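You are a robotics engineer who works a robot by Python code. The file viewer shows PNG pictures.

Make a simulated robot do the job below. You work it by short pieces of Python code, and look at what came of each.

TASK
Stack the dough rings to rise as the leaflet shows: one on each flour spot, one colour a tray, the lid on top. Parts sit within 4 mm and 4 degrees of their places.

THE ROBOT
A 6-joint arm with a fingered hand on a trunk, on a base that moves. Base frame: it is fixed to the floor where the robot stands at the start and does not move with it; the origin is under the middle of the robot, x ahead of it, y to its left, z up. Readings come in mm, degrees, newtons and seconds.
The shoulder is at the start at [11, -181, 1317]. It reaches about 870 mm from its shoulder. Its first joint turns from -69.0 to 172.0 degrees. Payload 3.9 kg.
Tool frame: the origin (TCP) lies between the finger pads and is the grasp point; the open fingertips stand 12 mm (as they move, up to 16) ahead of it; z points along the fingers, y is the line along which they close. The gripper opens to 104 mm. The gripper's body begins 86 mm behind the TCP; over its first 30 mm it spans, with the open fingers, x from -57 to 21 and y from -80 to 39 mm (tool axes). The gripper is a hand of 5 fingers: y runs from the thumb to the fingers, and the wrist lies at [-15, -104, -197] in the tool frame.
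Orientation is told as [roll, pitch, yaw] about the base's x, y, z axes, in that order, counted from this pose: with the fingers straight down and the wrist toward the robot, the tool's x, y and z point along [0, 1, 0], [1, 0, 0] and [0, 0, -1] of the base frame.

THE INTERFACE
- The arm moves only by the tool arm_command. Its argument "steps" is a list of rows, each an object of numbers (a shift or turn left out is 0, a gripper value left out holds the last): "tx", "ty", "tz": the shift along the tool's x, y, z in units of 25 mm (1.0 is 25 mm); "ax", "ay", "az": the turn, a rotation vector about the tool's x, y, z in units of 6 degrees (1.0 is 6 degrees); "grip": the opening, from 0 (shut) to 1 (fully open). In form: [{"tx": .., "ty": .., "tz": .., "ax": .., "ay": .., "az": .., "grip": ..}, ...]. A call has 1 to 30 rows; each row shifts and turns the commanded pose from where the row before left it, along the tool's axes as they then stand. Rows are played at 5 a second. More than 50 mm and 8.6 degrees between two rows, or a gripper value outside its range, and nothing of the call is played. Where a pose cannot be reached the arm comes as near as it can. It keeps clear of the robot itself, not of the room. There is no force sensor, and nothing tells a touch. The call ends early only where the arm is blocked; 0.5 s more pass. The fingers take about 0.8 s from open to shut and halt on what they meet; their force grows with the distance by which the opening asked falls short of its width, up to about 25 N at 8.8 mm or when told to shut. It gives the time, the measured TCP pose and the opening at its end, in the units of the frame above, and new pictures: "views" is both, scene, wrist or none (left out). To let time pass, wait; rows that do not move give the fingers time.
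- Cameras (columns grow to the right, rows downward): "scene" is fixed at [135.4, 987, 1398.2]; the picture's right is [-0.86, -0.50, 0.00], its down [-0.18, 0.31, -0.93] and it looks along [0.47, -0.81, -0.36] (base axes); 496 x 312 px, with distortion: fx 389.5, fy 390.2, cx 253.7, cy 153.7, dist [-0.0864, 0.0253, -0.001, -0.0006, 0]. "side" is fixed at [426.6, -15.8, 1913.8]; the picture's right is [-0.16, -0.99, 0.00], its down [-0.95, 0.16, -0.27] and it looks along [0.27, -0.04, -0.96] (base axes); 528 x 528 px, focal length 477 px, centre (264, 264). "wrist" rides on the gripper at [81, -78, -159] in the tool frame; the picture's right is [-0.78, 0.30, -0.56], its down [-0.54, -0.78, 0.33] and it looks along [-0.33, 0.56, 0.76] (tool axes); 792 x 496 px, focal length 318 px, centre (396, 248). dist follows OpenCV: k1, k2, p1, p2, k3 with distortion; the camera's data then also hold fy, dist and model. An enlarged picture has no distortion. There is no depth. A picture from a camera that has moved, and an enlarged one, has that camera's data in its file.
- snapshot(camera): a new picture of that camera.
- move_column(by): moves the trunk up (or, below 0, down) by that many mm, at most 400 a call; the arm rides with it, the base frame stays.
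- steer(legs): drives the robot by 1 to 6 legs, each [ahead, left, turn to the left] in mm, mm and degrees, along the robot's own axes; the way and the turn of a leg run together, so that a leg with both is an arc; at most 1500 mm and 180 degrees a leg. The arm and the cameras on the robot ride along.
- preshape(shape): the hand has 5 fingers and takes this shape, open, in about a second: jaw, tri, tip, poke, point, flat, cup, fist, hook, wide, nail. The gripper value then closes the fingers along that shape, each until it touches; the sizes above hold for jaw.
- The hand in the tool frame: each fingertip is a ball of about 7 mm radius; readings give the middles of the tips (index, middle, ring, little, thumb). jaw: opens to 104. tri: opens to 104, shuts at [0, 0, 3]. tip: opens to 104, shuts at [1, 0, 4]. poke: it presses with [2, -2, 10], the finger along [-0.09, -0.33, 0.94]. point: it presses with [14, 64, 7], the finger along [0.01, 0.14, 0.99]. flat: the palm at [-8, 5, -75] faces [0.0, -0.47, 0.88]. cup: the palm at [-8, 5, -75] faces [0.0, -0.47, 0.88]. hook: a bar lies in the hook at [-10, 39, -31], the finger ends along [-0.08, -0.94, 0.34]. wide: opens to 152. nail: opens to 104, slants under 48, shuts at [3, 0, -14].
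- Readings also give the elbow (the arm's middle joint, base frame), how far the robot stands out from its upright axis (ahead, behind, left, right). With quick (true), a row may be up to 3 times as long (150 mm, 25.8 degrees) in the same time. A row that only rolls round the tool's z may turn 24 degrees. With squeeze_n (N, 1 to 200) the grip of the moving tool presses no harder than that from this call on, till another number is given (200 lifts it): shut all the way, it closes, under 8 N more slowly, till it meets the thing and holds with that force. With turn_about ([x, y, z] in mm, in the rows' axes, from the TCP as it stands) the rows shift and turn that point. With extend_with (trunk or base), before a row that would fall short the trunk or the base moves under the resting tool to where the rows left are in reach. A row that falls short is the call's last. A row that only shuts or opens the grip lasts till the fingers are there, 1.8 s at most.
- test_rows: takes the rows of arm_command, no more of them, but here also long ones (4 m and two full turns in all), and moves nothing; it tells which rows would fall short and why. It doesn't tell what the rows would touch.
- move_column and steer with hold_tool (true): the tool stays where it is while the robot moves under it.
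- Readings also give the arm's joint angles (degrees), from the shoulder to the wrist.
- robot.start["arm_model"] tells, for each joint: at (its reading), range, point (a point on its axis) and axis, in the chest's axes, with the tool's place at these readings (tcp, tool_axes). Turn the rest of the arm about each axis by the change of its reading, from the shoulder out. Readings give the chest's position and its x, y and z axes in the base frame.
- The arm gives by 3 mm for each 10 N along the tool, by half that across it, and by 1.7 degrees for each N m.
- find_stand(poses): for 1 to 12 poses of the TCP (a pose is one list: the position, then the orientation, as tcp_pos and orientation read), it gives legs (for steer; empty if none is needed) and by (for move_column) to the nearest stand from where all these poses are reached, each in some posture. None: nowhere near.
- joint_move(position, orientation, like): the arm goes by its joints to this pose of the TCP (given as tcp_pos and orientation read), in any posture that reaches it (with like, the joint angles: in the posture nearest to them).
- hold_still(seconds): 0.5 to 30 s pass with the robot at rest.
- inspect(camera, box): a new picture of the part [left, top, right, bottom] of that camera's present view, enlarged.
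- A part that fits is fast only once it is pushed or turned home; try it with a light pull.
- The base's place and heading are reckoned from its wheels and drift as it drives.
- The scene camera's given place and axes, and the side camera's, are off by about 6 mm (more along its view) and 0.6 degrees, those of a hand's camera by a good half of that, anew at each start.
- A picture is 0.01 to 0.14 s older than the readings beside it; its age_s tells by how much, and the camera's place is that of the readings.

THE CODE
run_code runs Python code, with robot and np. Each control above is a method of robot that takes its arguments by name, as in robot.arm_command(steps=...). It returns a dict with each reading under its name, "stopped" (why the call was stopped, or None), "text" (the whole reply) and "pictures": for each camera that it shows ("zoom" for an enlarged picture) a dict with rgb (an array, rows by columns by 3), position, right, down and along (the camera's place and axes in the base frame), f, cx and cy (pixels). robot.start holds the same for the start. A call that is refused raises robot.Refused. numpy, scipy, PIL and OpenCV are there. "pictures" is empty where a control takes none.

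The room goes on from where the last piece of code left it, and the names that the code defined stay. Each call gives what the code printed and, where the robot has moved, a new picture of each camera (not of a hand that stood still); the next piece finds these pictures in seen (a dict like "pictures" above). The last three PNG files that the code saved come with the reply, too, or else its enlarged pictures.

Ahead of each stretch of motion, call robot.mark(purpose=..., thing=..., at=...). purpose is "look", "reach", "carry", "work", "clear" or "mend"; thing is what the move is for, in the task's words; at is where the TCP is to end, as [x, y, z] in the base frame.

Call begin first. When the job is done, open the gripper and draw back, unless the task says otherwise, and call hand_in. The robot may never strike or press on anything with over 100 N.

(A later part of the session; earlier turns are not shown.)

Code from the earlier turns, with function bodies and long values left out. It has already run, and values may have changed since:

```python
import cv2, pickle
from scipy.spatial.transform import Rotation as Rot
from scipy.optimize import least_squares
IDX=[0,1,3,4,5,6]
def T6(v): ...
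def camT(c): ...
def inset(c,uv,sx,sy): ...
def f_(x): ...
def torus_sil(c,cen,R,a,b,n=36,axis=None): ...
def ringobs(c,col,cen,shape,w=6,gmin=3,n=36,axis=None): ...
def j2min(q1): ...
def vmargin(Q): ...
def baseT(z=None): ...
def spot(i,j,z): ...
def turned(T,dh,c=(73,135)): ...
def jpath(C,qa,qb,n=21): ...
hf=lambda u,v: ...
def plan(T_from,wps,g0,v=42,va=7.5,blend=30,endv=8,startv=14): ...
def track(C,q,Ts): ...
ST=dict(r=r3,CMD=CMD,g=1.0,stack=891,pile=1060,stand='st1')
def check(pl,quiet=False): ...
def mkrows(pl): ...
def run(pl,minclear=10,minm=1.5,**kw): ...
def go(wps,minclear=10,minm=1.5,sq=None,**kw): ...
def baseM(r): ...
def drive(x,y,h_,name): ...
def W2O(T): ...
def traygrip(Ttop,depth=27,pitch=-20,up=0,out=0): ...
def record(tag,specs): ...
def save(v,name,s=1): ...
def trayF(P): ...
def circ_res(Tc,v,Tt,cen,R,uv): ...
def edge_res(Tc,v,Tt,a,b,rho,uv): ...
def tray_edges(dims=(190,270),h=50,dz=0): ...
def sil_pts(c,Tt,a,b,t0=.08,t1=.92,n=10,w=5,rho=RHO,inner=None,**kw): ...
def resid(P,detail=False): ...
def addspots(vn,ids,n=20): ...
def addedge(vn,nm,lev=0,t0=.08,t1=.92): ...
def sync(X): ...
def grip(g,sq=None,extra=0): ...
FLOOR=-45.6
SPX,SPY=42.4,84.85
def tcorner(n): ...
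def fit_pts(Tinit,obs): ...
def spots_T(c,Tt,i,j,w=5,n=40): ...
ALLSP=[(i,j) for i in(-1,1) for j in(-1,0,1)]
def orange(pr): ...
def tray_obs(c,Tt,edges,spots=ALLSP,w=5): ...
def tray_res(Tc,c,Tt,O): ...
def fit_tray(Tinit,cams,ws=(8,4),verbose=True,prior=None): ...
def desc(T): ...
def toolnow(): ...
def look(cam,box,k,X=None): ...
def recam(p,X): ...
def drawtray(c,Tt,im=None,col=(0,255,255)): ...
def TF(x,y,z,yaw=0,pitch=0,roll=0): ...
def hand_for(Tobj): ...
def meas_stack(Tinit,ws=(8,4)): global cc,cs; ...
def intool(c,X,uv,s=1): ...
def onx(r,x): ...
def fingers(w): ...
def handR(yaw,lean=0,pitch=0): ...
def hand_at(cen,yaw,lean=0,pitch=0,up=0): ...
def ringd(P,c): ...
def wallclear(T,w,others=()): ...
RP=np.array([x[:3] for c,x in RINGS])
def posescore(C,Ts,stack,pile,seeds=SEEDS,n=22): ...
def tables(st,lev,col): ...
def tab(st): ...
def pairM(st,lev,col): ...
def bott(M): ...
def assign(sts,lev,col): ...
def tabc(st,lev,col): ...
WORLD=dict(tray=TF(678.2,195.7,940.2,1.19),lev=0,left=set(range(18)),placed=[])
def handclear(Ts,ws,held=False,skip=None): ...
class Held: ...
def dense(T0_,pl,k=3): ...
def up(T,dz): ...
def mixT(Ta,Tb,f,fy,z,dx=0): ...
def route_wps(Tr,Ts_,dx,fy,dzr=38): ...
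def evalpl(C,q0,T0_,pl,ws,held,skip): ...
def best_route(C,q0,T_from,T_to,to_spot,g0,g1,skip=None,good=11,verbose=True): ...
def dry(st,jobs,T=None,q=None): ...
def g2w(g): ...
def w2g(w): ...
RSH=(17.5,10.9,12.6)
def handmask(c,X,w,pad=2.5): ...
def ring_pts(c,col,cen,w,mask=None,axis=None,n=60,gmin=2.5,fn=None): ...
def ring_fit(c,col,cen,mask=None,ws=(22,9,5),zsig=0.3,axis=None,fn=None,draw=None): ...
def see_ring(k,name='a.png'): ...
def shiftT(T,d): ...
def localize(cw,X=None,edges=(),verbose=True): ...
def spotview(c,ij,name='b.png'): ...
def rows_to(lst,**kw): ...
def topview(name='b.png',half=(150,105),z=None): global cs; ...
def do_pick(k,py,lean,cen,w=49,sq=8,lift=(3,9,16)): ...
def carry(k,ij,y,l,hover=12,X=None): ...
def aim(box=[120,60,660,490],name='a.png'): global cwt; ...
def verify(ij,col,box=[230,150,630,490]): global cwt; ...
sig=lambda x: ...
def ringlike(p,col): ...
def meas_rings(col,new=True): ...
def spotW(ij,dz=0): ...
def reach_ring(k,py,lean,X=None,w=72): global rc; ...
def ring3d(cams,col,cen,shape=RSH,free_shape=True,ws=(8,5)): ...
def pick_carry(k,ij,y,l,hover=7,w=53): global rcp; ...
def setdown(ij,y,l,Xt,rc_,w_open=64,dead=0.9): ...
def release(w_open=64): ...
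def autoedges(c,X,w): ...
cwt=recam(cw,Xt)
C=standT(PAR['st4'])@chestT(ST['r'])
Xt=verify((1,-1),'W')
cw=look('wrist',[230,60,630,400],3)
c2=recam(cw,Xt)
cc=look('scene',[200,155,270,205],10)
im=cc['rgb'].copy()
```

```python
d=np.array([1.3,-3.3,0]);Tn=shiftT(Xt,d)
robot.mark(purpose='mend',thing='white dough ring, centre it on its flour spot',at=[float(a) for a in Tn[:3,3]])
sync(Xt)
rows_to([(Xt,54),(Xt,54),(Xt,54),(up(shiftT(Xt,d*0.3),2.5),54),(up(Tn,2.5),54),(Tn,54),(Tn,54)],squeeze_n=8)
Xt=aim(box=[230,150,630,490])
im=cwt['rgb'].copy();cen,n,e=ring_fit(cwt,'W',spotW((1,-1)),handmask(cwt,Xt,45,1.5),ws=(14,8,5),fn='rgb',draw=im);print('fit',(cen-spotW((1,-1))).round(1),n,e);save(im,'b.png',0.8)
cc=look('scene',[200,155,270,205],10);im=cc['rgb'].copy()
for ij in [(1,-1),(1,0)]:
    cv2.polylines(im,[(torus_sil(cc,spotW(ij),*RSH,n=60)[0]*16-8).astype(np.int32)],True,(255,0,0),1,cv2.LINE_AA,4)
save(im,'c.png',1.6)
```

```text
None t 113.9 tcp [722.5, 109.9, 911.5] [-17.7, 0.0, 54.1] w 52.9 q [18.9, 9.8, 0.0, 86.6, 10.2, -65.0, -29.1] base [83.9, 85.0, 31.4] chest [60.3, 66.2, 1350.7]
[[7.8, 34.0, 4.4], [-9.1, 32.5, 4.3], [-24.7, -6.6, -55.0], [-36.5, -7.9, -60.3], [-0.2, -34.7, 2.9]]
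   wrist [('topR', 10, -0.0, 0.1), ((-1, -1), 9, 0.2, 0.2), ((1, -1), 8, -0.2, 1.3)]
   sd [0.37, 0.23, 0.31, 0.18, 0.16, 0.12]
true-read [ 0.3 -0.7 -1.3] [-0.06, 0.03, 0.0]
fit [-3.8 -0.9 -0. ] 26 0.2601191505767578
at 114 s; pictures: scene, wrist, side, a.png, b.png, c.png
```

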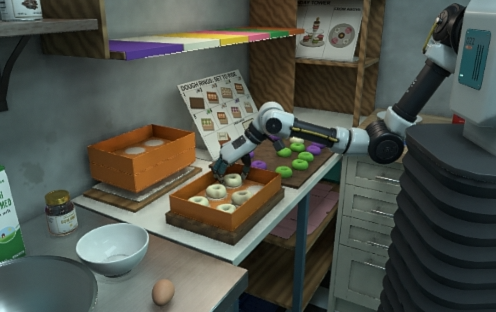

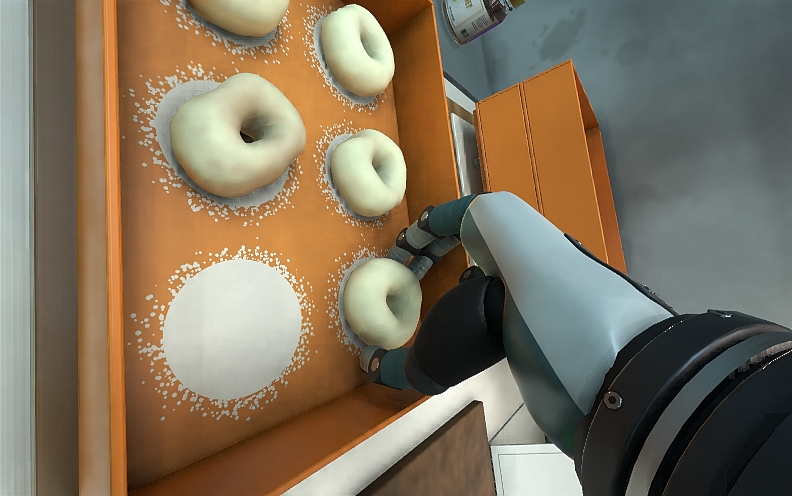

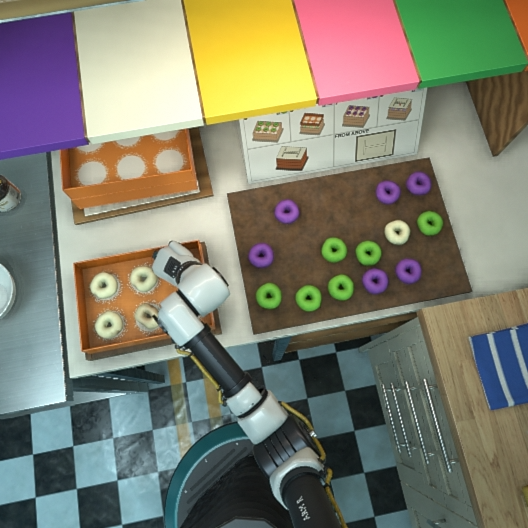

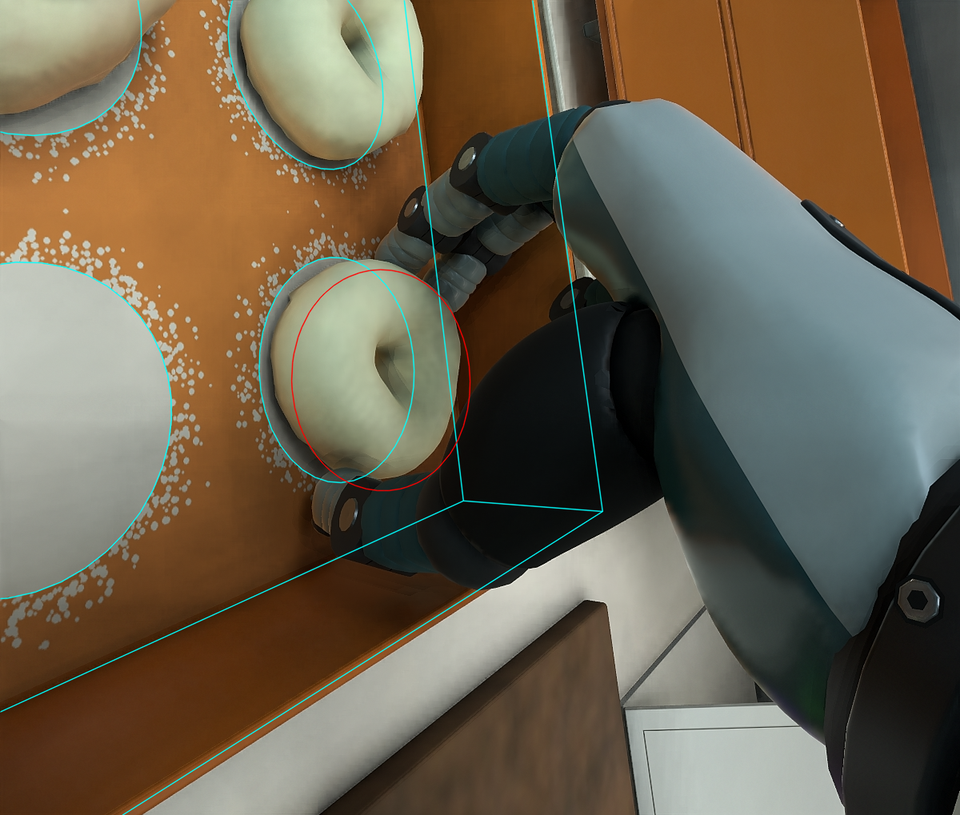

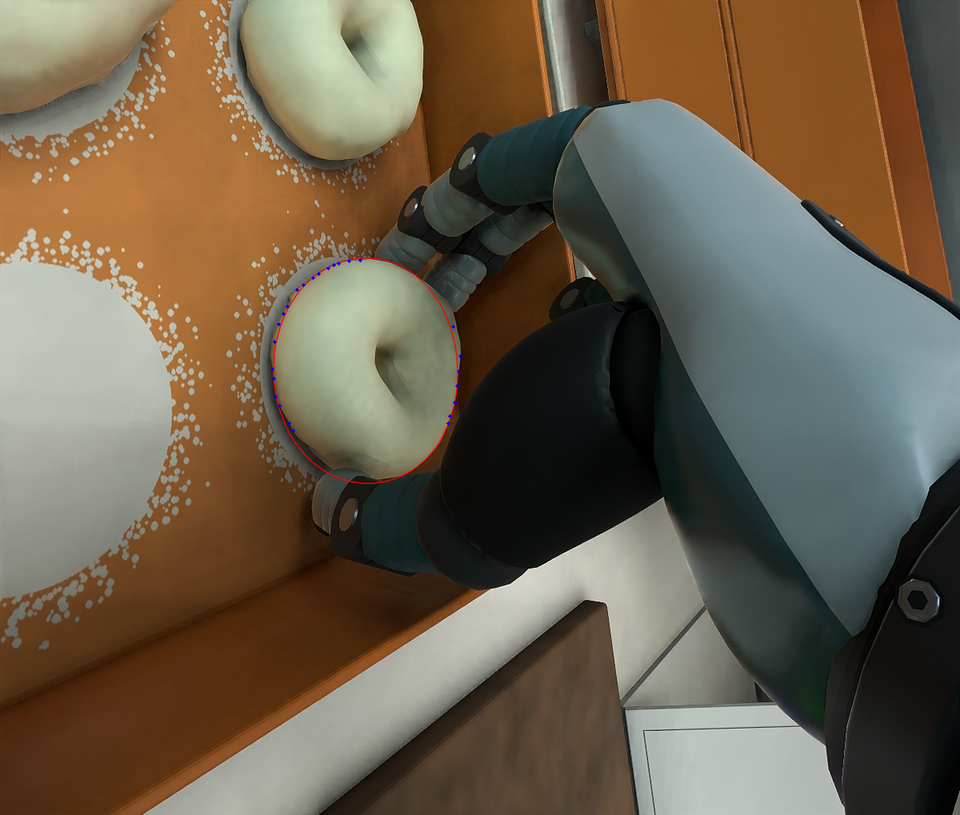

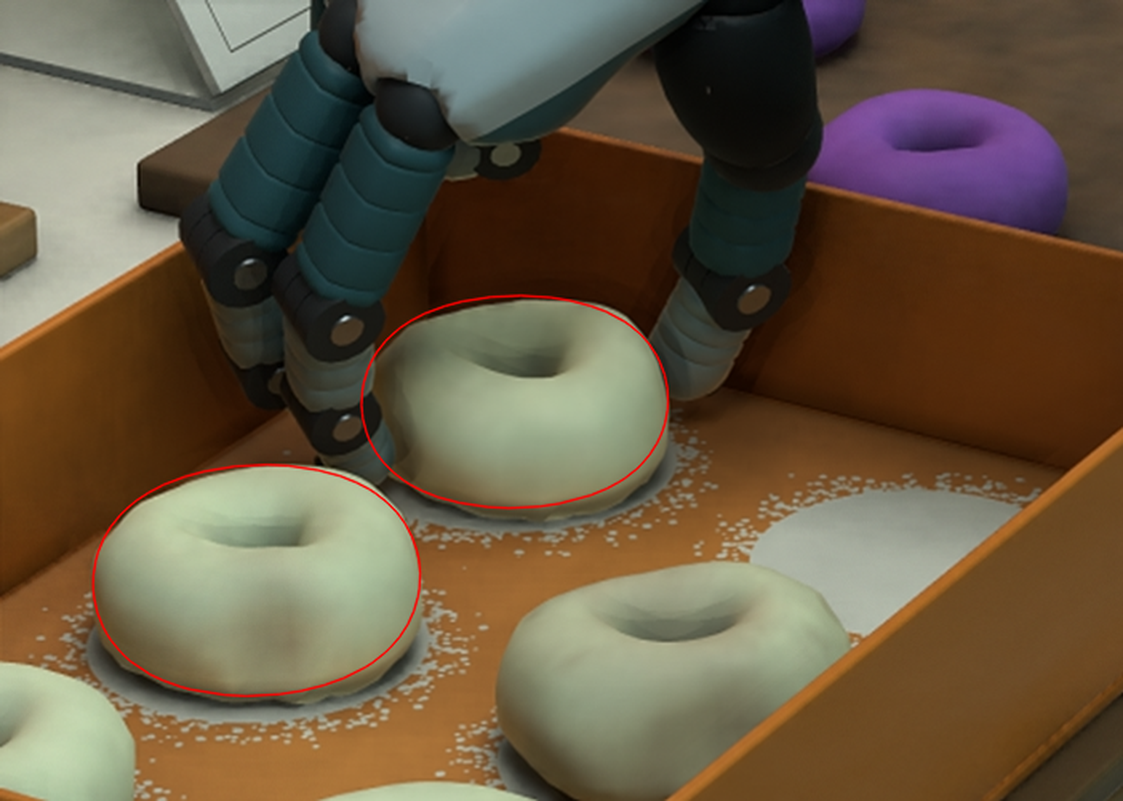

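```python
robot.mark(purpose='clear',thing='white dough ring',at=[float(a) for a in Xt[:3,3]])
sync(Xt);X0=Xt.copy();rows_to([(X0,63)])
for py in (-35,-45,-55):
    s,q=posescore(C,[hand_at(RP[10],py,0)],941,1010);print(py,s,q[0][IDX].round(),handclear([hand_at(RP[10],py,0)],[72],False,10))
```

```text
None t 114.5 tcp [722.3, 109.8, 911.0] [-17.8, 0.0, 53.9] w 61.0 q [18.8, 9.8, 0.0, 86.5, 10.2, -64.9, -29.1] base [83.9, 85.0, 31.4] chest [60.3, 66.2, 1350.7]
[[9.3, 37.6, 4.1], [-7.9, 38.0, 4.1], [-24.7, -6.6, -55.0], [-36.5, -7.9, -60.3], [-0.3, -37.3, 2.7]]
-35 [27.6] [ -4.  56.  61.  28. -46.  59.] [15.1]
-45 [28.9] [ -0.  54.  59.  22. -53.  68.] [7.3]
-55 [28.9] [  5.  51.  56.  17. -59.  75.] [0.5]
at 115 s; pictures: scene, wrist, side
```

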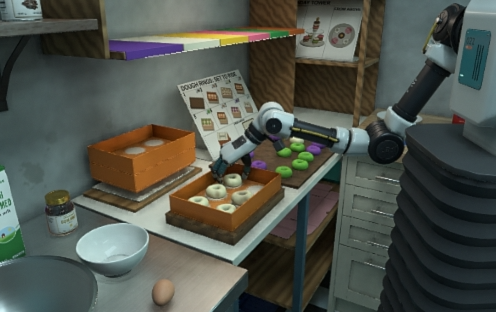

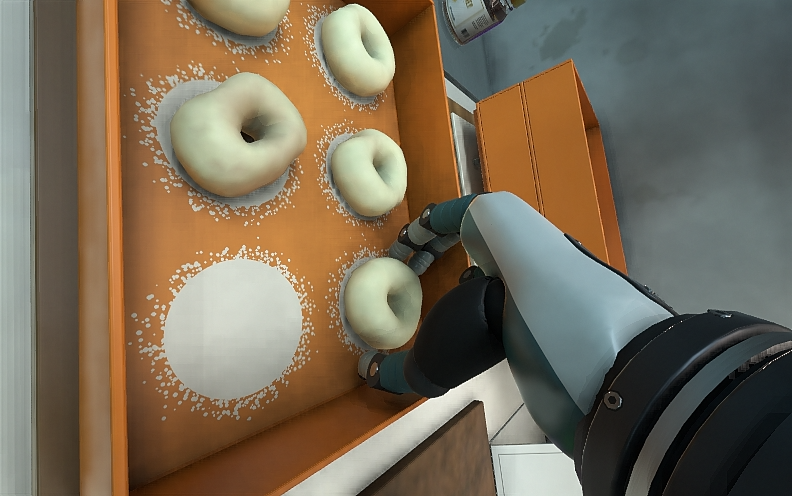

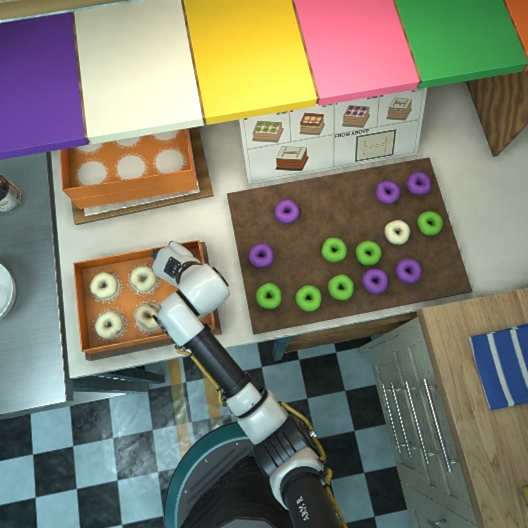

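```python
cen=reach_ring(10,-32,0,Xt)
WORLD['placed'].append((1,-1));meas_rings('W')
```

```text
route 10.0 (0, np.float64(0.79), {'m': 19, 'sg': 42, 'c': 39, 'hc': np.float64(4.5), 'dq': 11, 'n': 17})
rows 17 ikerr 0.0 margin 19.0 sig 42.0 clear (39, 'stack', 6) dq 11.0 qend [ -6.  57.  62.  31. -44.  57.]
None t 118.5 tcp [736.3, -383.4, 888.9] [0.0, -0.2, -31.6] w 70.7 q [-8.5, 58.4, 0.0, 64.9, 29.8, -44.5, 60.0] base [83.9, 85.0, 31.4] chest [61.2, 63.9, 1350.7]
cmd-meas [ 0.6  0.8 -1.1] [0.2, -0.0, 0.21]
[[9.5, 42.0, 4.1], [-8.0, 41.9, 3.8], [-24.7, -6.6, -55.0], [-36.5, -7.9, -60.3], [-0.2, -42.6, 2.9]]
ring 10 seen-known [-1.  -0.5  0.2] 37 0.28
ring in tool [-0.  -1.2  4.9]
(-1, 0) off x -0.7 y 1.1  |1.3|  (to base 1.1)  size 42.6 x 64.0
(1, 0) off x -1.4 y -1.3  |1.9|  (to base 2.5)  size 55.5 x 61.6
(-1, 1) off x -1.7 y -1.5  |2.3|  (to base 1.8)  size 56.9 x 59.2
(1, 1) off x -0.4 y -0.3  |0.5|  (to base 1.3)  size 56.8 x 60.8
(1, -1) off x -2.2 y 0.8  |2.3|  (to base 2.8)  size 55.1 x 58.9
at 118 s; pictures: scene, wrist, side, a.png, b.png
```

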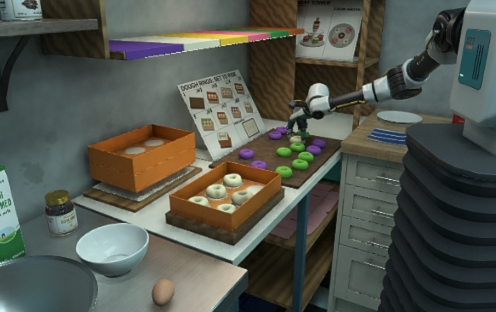

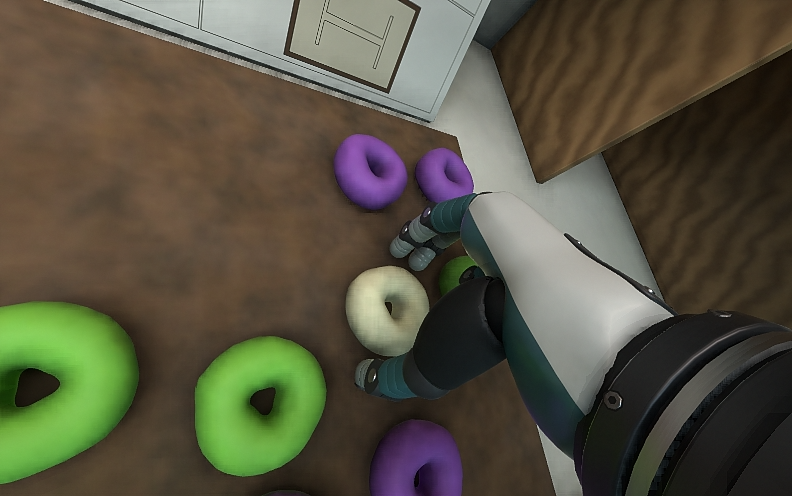

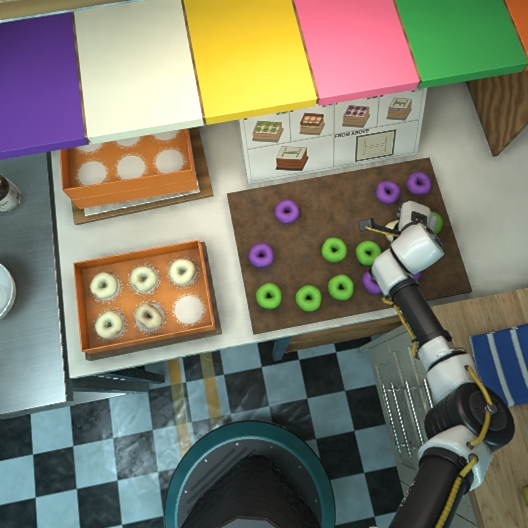

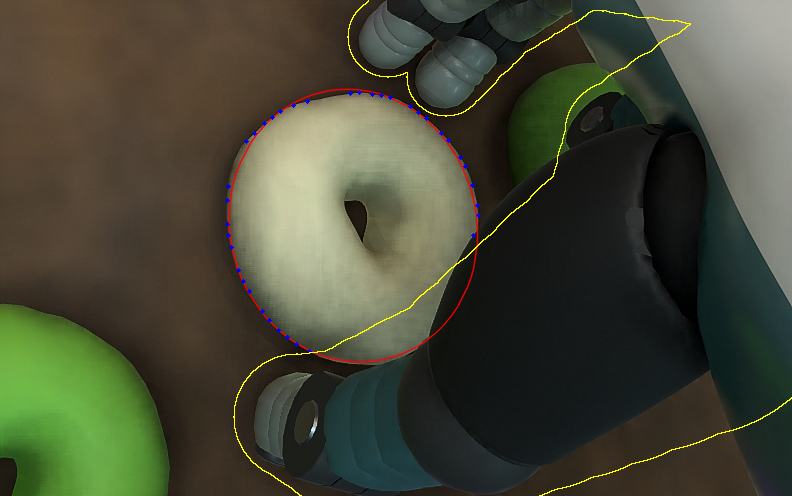

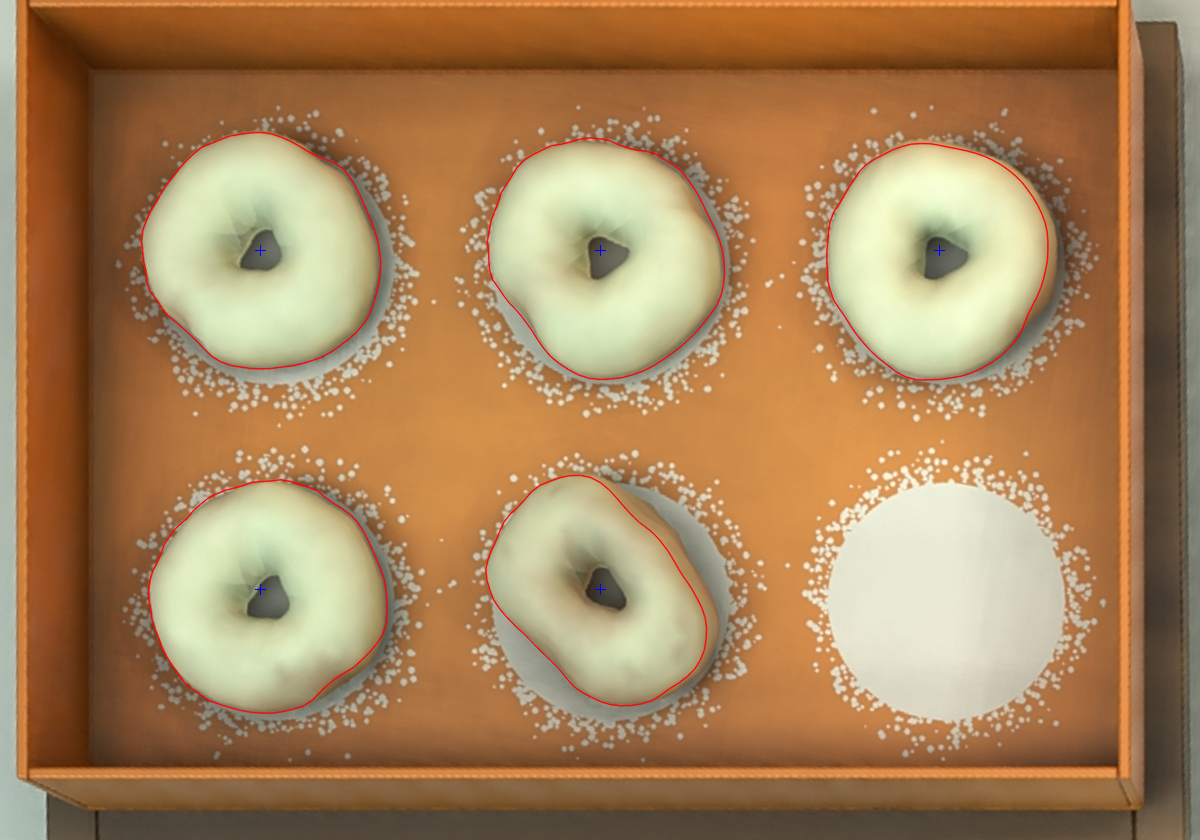

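```python
Xt=pick_carry(10,(-1,-1),42,0)
HELD=[]
def heldfit(col,Xt,name='b.png'):
    im=cwt['rgb'].copy();c0=(Xt@np.r_[rcp,1])[:3]
    cen,n,e=ring_fit(cwt,col,c0,handmask(cwt,Xt,ST['r']['gripper_width'],1.5),ws=(14,8,5),fn='rgb' if col=='W' else None,draw=im)
    t=(np.linalg.inv(Xt)@np.r_[cen,1])[:3];print('held fit in tool',t.round(1),'rcp',rcp.round(1),n,round(e,2))
    if name:save(im,name,0.7)
    return t
heldfit('W',Xt)
```

```text
route 13.9 (0, np.float64(0.47), {'m': 15, 'sg': 31, 'c': 32, 'hc': np.float64(8.4), 'dq': 9, 'n': 19})
rows 23 ikerr 0.0 margin 15.0 sig 31.0 clear (32, 'stack', 6) dq 9.0 qend [  9.  12. 104.  17. -75.  -8.]
None t 124.1 tcp [638.6, 111.0, 920.7] [0.1, -0.2, 42.0] w 43.9 q [9.0, 11.1, 0.0, 103.5, 16.6, -75.2, -7.4] base [83.9, 85.0, 31.4] chest [60.3, 65.4, 1350.9]
cmd-meas [-1.6 -1.1 -1.5] [0.2, -0.1, -0.19]
[[9.1, 30.4, 4.4], [-8.3, 28.0, 3.7], [-24.6, -6.9, -55.7], [-36.2, -8.6, -62.7], [0.0, -29.4, 2.9]]
   wrist [('topB', 10, 0.1, 0.1), ('topR', 10, -0.0, 0.0), ('vFR', 9, -0.0, 0.0)]
   sd [0.45, 0.4, 0.46, 0.12, 0.14, 0.14]
true-read [-4.7  2.2  3.8] [-0.01, -0.02, 0.01]
ring-spot [-3.1  3.3 12.2]
held fit in tool [ 1.3 -0.5  4.9] rcp [-0.  -0.8  4.9] 19 0.66
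at 124 s; pictures: scene, wrist, side, a.png, b.png
```

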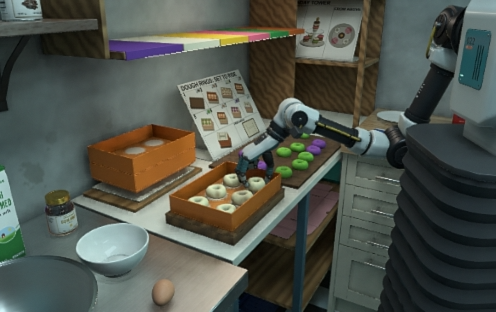

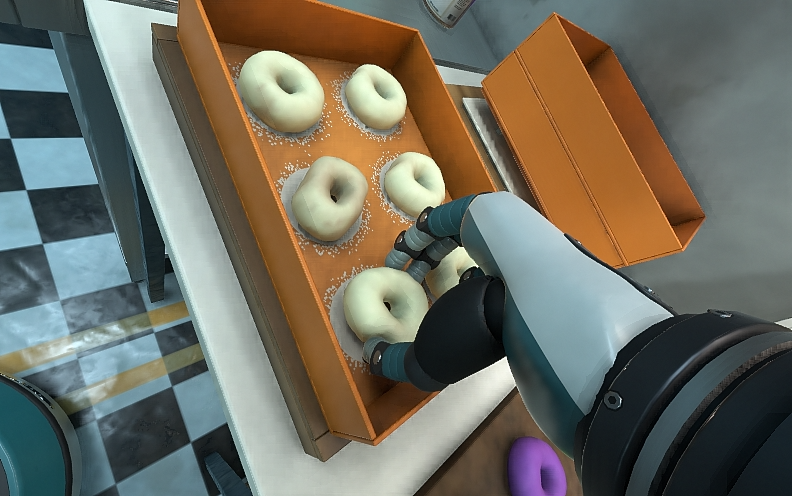

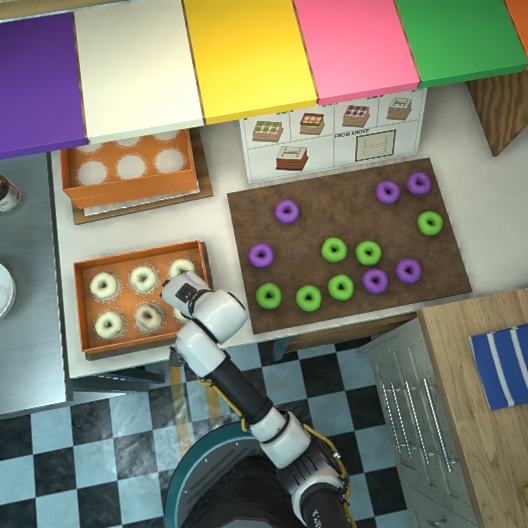

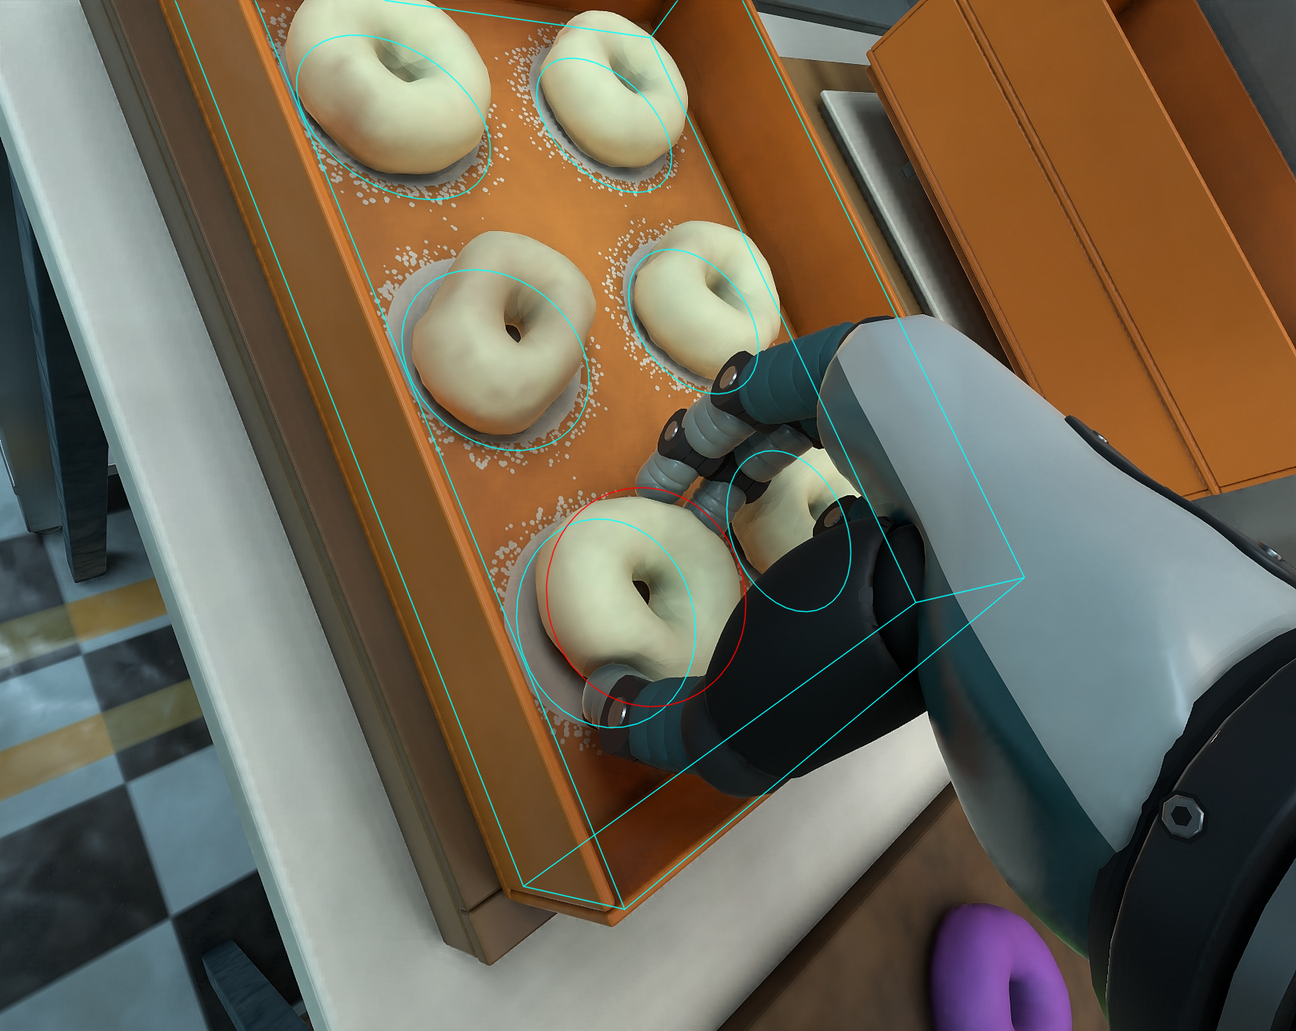

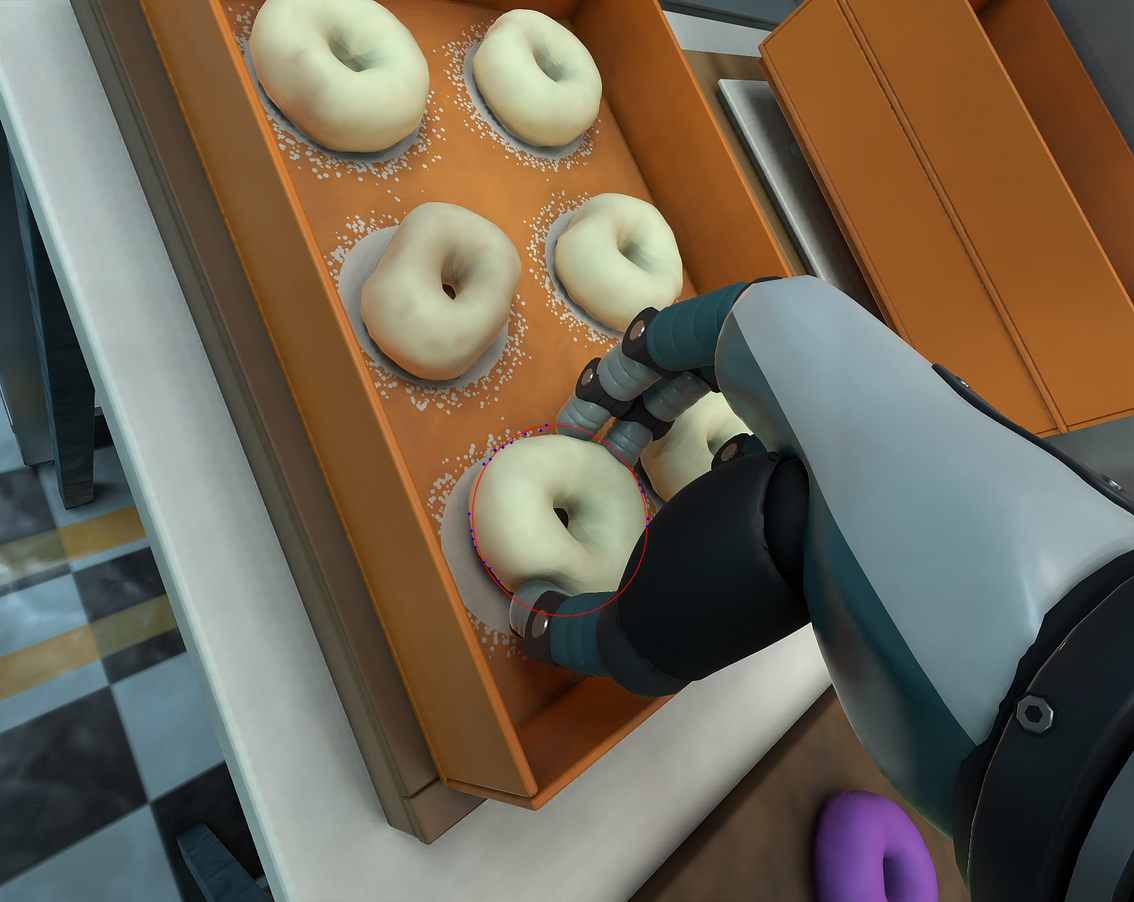

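```python
cw=look('wrist',[130,0,560,480],3);X=toolnow();save(drawtray(cw,WORLD['tray']),'a.png',1)
```

```text
at 124 s; pictures: a.png
```

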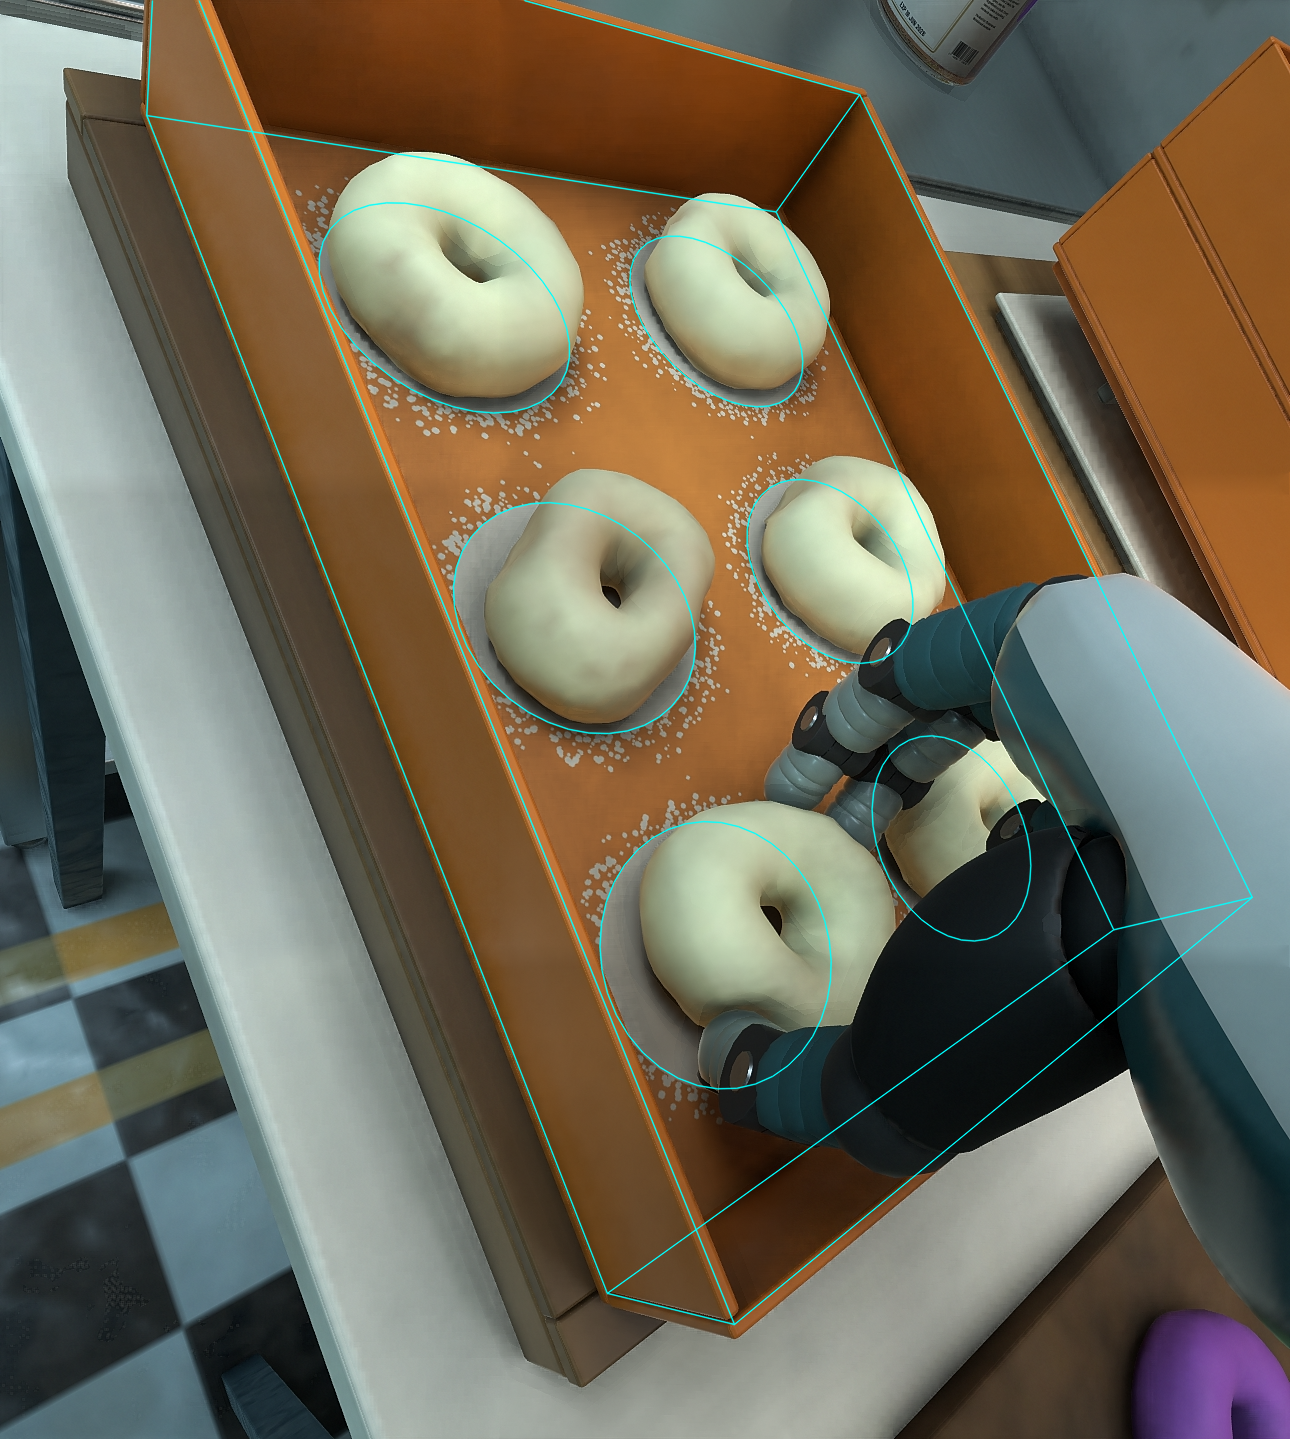

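```python
def localize2(cw,X=None,edges=(),verbose=True,held=None,ws=(14,8,5,4)):
    X=toolnow() if X is None else X;Tw=WORLD['tray'];T=Tw.copy();Tc=camT(cw)
    hm=handmask(cw,X,ST['r']['gripper_width'],1.0)
    if held is not None:cv2.fillConvexPoly(hm,torus_sil(cw,(X@np.r_[held,1])[:3],19.5,12,13.5,n=40)[0].astype(np.int32),1)
    edges=[e for e in edges if e[0][0]=='t']
    def prior(Tt):
        D=np.linalg.inv(X)@Tw@np.linalg.inv(Tt)@X
        return np.r_[D[:3,3]/2.5,np.degrees(Rot.from_matrix(D[:3,:3]).as_rotvec())/0.15]
    for w in ws:
        m=hm.copy()
        for i,j in WORLD['placed']:cv2.fillConvexPoly(m,torus_sil(cw,(T@[SPX*i,SPY*j,FLOOR+13.5,1])[:3],18.5,11,12.6,n=40)[0].astype(np.int32),1)
        O=[]
        for k,n,rho,p in tray_obs(cw,T,edges,ALLSP,w):
            p=p[m[p[:,1].astype(int),p[:,0].astype(int)]==0]
            if len(p)>2:O.append((k,n,rho,p))
        f=lambda x:np.concatenate(tray_res(Tc,cw,T@T6(x),O)+[prior(T@T6(x)),x*0.01])
        s=least_squares(f,np.zeros(6),loss='cauchy',f_scale=1.0 if w<6 else 2.0,x_scale=[1,1,1,.3,.3,.3]);T=T@T6(s.x)
    if verbose:
        print('  ',[(o[1],len(r),round(float(np.median(r)),1),round(float(np.median(np.abs(r))),1)) for o,r in zip(O,tray_res(Tc,cw,T,O))],'sd',np.sqrt(np.diag(np.linalg.pinv(s.jac.T@s.jac))).round(2).tolist())
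    Xt=Tw@np.linalg.inv(T)@X;print('true-read',(Xt[:3,3]-X[:3,3]).round(1),np.degrees(Rot.from_matrix(Xt[:3,:3]@X[:3,:3].T).as_rotvec()).round(2).tolist())
    return Xt
def aim(box=[120,20,660,490],name='a.png'):
    global cwt
    cw=look('wrist',box,3);X=toolnow();Xt=localize2(cw,X,autoedges(cw,X,45),held=rcp);cwt=recam(cw,Xt)
    im=drawtray(cwt,WORLD['tray']);cen=(Xt@np.r_[rcp,1])[:3]
    cv2.polylines(im,[(torus_sil(cwt,cen,*RSH,n=60)[0]*16-8).astype(np.int32)],True,(255,0,0),1,cv2.LINE_AA,4)
    if name:save(im,name,0.7)
    return Xt
Xt=aim();print('ring-spot',(Xt@np.r_[rcp,1])[:3]-spotW((-1,-1)))
cc=look('scene',[215,160,285,210],10);im=cc['rgb'].copy()
cv2.polylines(im,[(torus_sil(cc,(Xt@np.r_[rcp,1])[:3],*RSH,n=60)[0]*16-8).astype(np.int32)],True,(255,0,0),1,cv2.LINE_AA,4)
save(im,'c.png',1.3)
```

```text
[('topB', 10, 0.8, 0.8), ('topR', 10, -0.1, 0.1), ((-1, -1), 5, -0.3, 0.3), ((-1, 0), 5, 0.4, 0.6), ((-1, 1), 5, -1.1, 1.2), ((1, 0), 12, 1.8, 2.0), ((1, 1), 9, 2.0, 2.0)] sd [0.25, 0.14, 0.17, 0.13, 0.14, 0.1]
true-read [ 0.1  0.2 -0.8] [0.31, -0.39, 0.04]
ring-spot [1.7 1.4 7.7]
at 124 s; pictures: a.png, c.png
```

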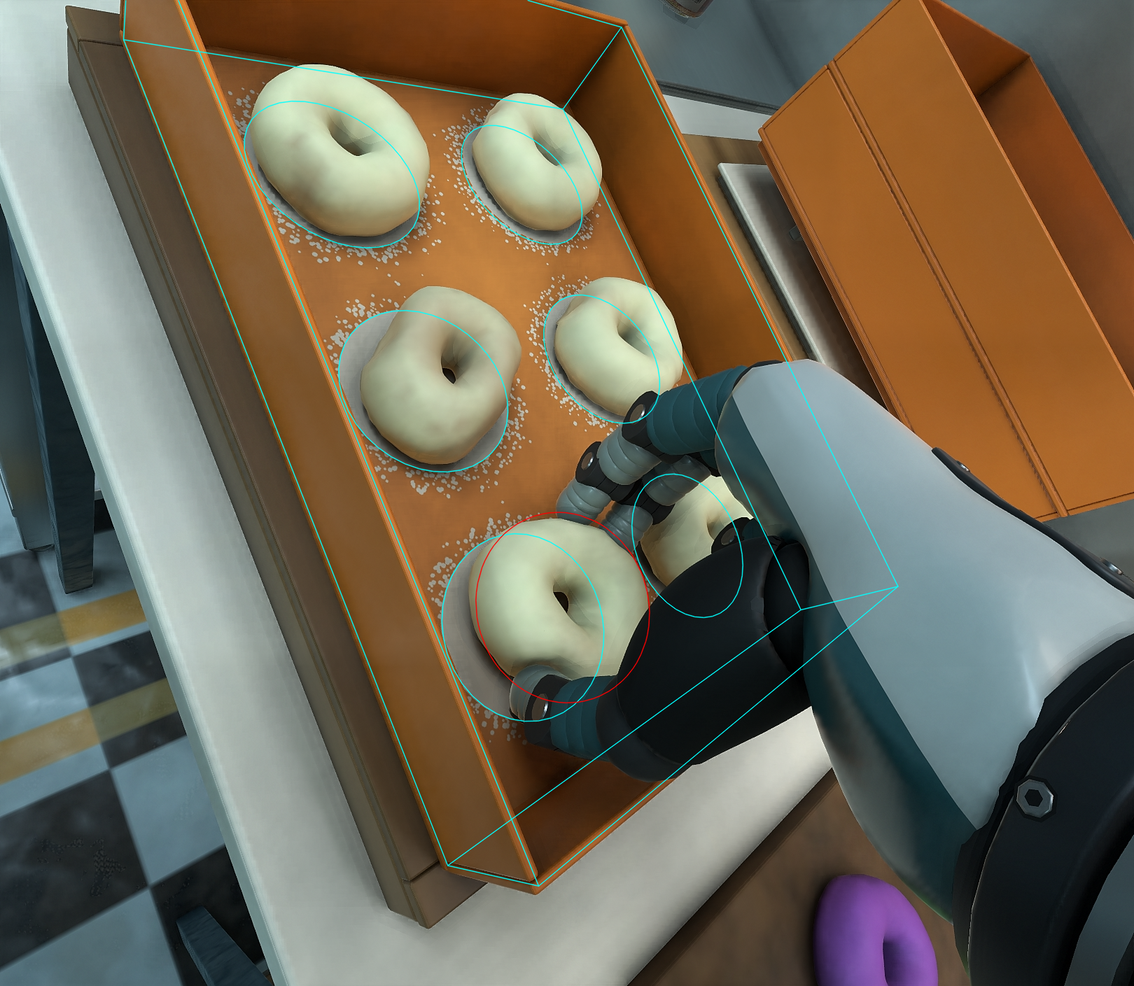

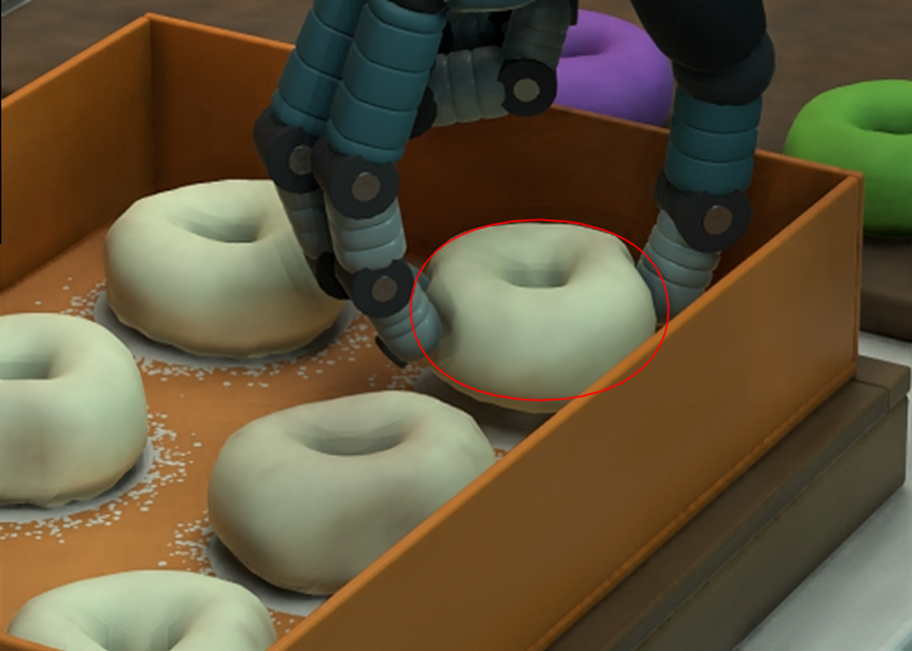

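```python
rcp=np.array([0.6,-0.7,4.9])
Tt=setdown((-1,-1),42,0,Xt,rcp)
Xt=aim();off=(Xt@np.r_[rcp,1])[:3]-spotW((-1,-1));print('ring-spot',off)
if np.linalg.norm(off[:2])<1.6 and abs(off[2])<1.5:
    robot.mark(purpose='clear',thing='white dough ring',at=[float(a) for a in Xt[:3,3]]);release()
    Xt=aim(name=None);heldfit('W',Xt)
    cc=look('scene',[215,160,285,210],10);im=cc['rgb'].copy()
    cv2.polylines(im,[(torus_sil(cc,spotW((-1,-1)),*RSH,n=60)[0]*16-8).astype(np.int32)],True,(255,0,0),1,cv2.LINE_AA,4);save(im,'c.png',1.3)
```

```text
None t 124.8 tcp [636.8, 110.2, 910.4] [0.1, -0.2, 42.0] w 43.9 q [8.2, 11.2, 0.0, 102.8, 16.7, -73.8, -7.6] base [83.9, 85.0, 31.4] chest [60.1, 65.4, 1350.9]
[[9.1, 30.4, 4.4], [-8.3, 28.0, 3.7], [-24.6, -6.9, -55.7], [-36.2, -8.6, -62.7], [0.0, -29.4, 2.9]]
   [('topB', 10, -0.1, 0.1), ('topR', 10, 0.0, 0.0), ((-1, -1), 3, -0.1, 0.1), ((-1, 0), 6, 0.2, 0.6), ((1, 0), 9, -0.1, 0.2), ((1, 1), 12, 0.1, 0.3)] sd [0.18, 0.11, 0.13, 0.1, 0.09, 0.07]
true-read [ 0.9 -0.6  1.2] [-0.0, 0.06, 0.09]
ring-spot [ 0.4  0.2 -0.6]
None t 126.7 tcp [637.0, 110.4, 910.6] [0.1, -0.3, 42.0] w 60.5 q [8.3, 11.2, 0.0, 102.8, 16.7, -73.8, -7.6] base [83.9, 85.0, 31.4] chest [60.1, 65.3, 1350.9]
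[[9.2, 36.4, 3.9], [-9.3, 38.6, 4.2], [-24.7, -7.2, -54.6], [-37.1, -8.4, -62.6], [0.1, -38.5, 2.8]]
   [('topB', 10, -0.2, 0.2), ('topR', 10, 0.0, 0.0), ((-1, -1), 3, -0.1, 0.1), ((-1, 0), 6, 0.3, 0.6), ((1, 0), 9, 0.1, 0.2), ((1, 1), 11, -0.1, 0.2)] sd [0.19, 0.12, 0.13, 0.11, 0.1, 0.07]
true-read [ 0.8 -0.7  1. ] [-0.01, 0.13, 0.1]
held fit in tool [ 1.4 -1.3  4.8] rcp [ 0.6 -0.7  4.9] 35 0.43
at 127 s; pictures: scene, wrist, side, a.png, b.png, c.png
```

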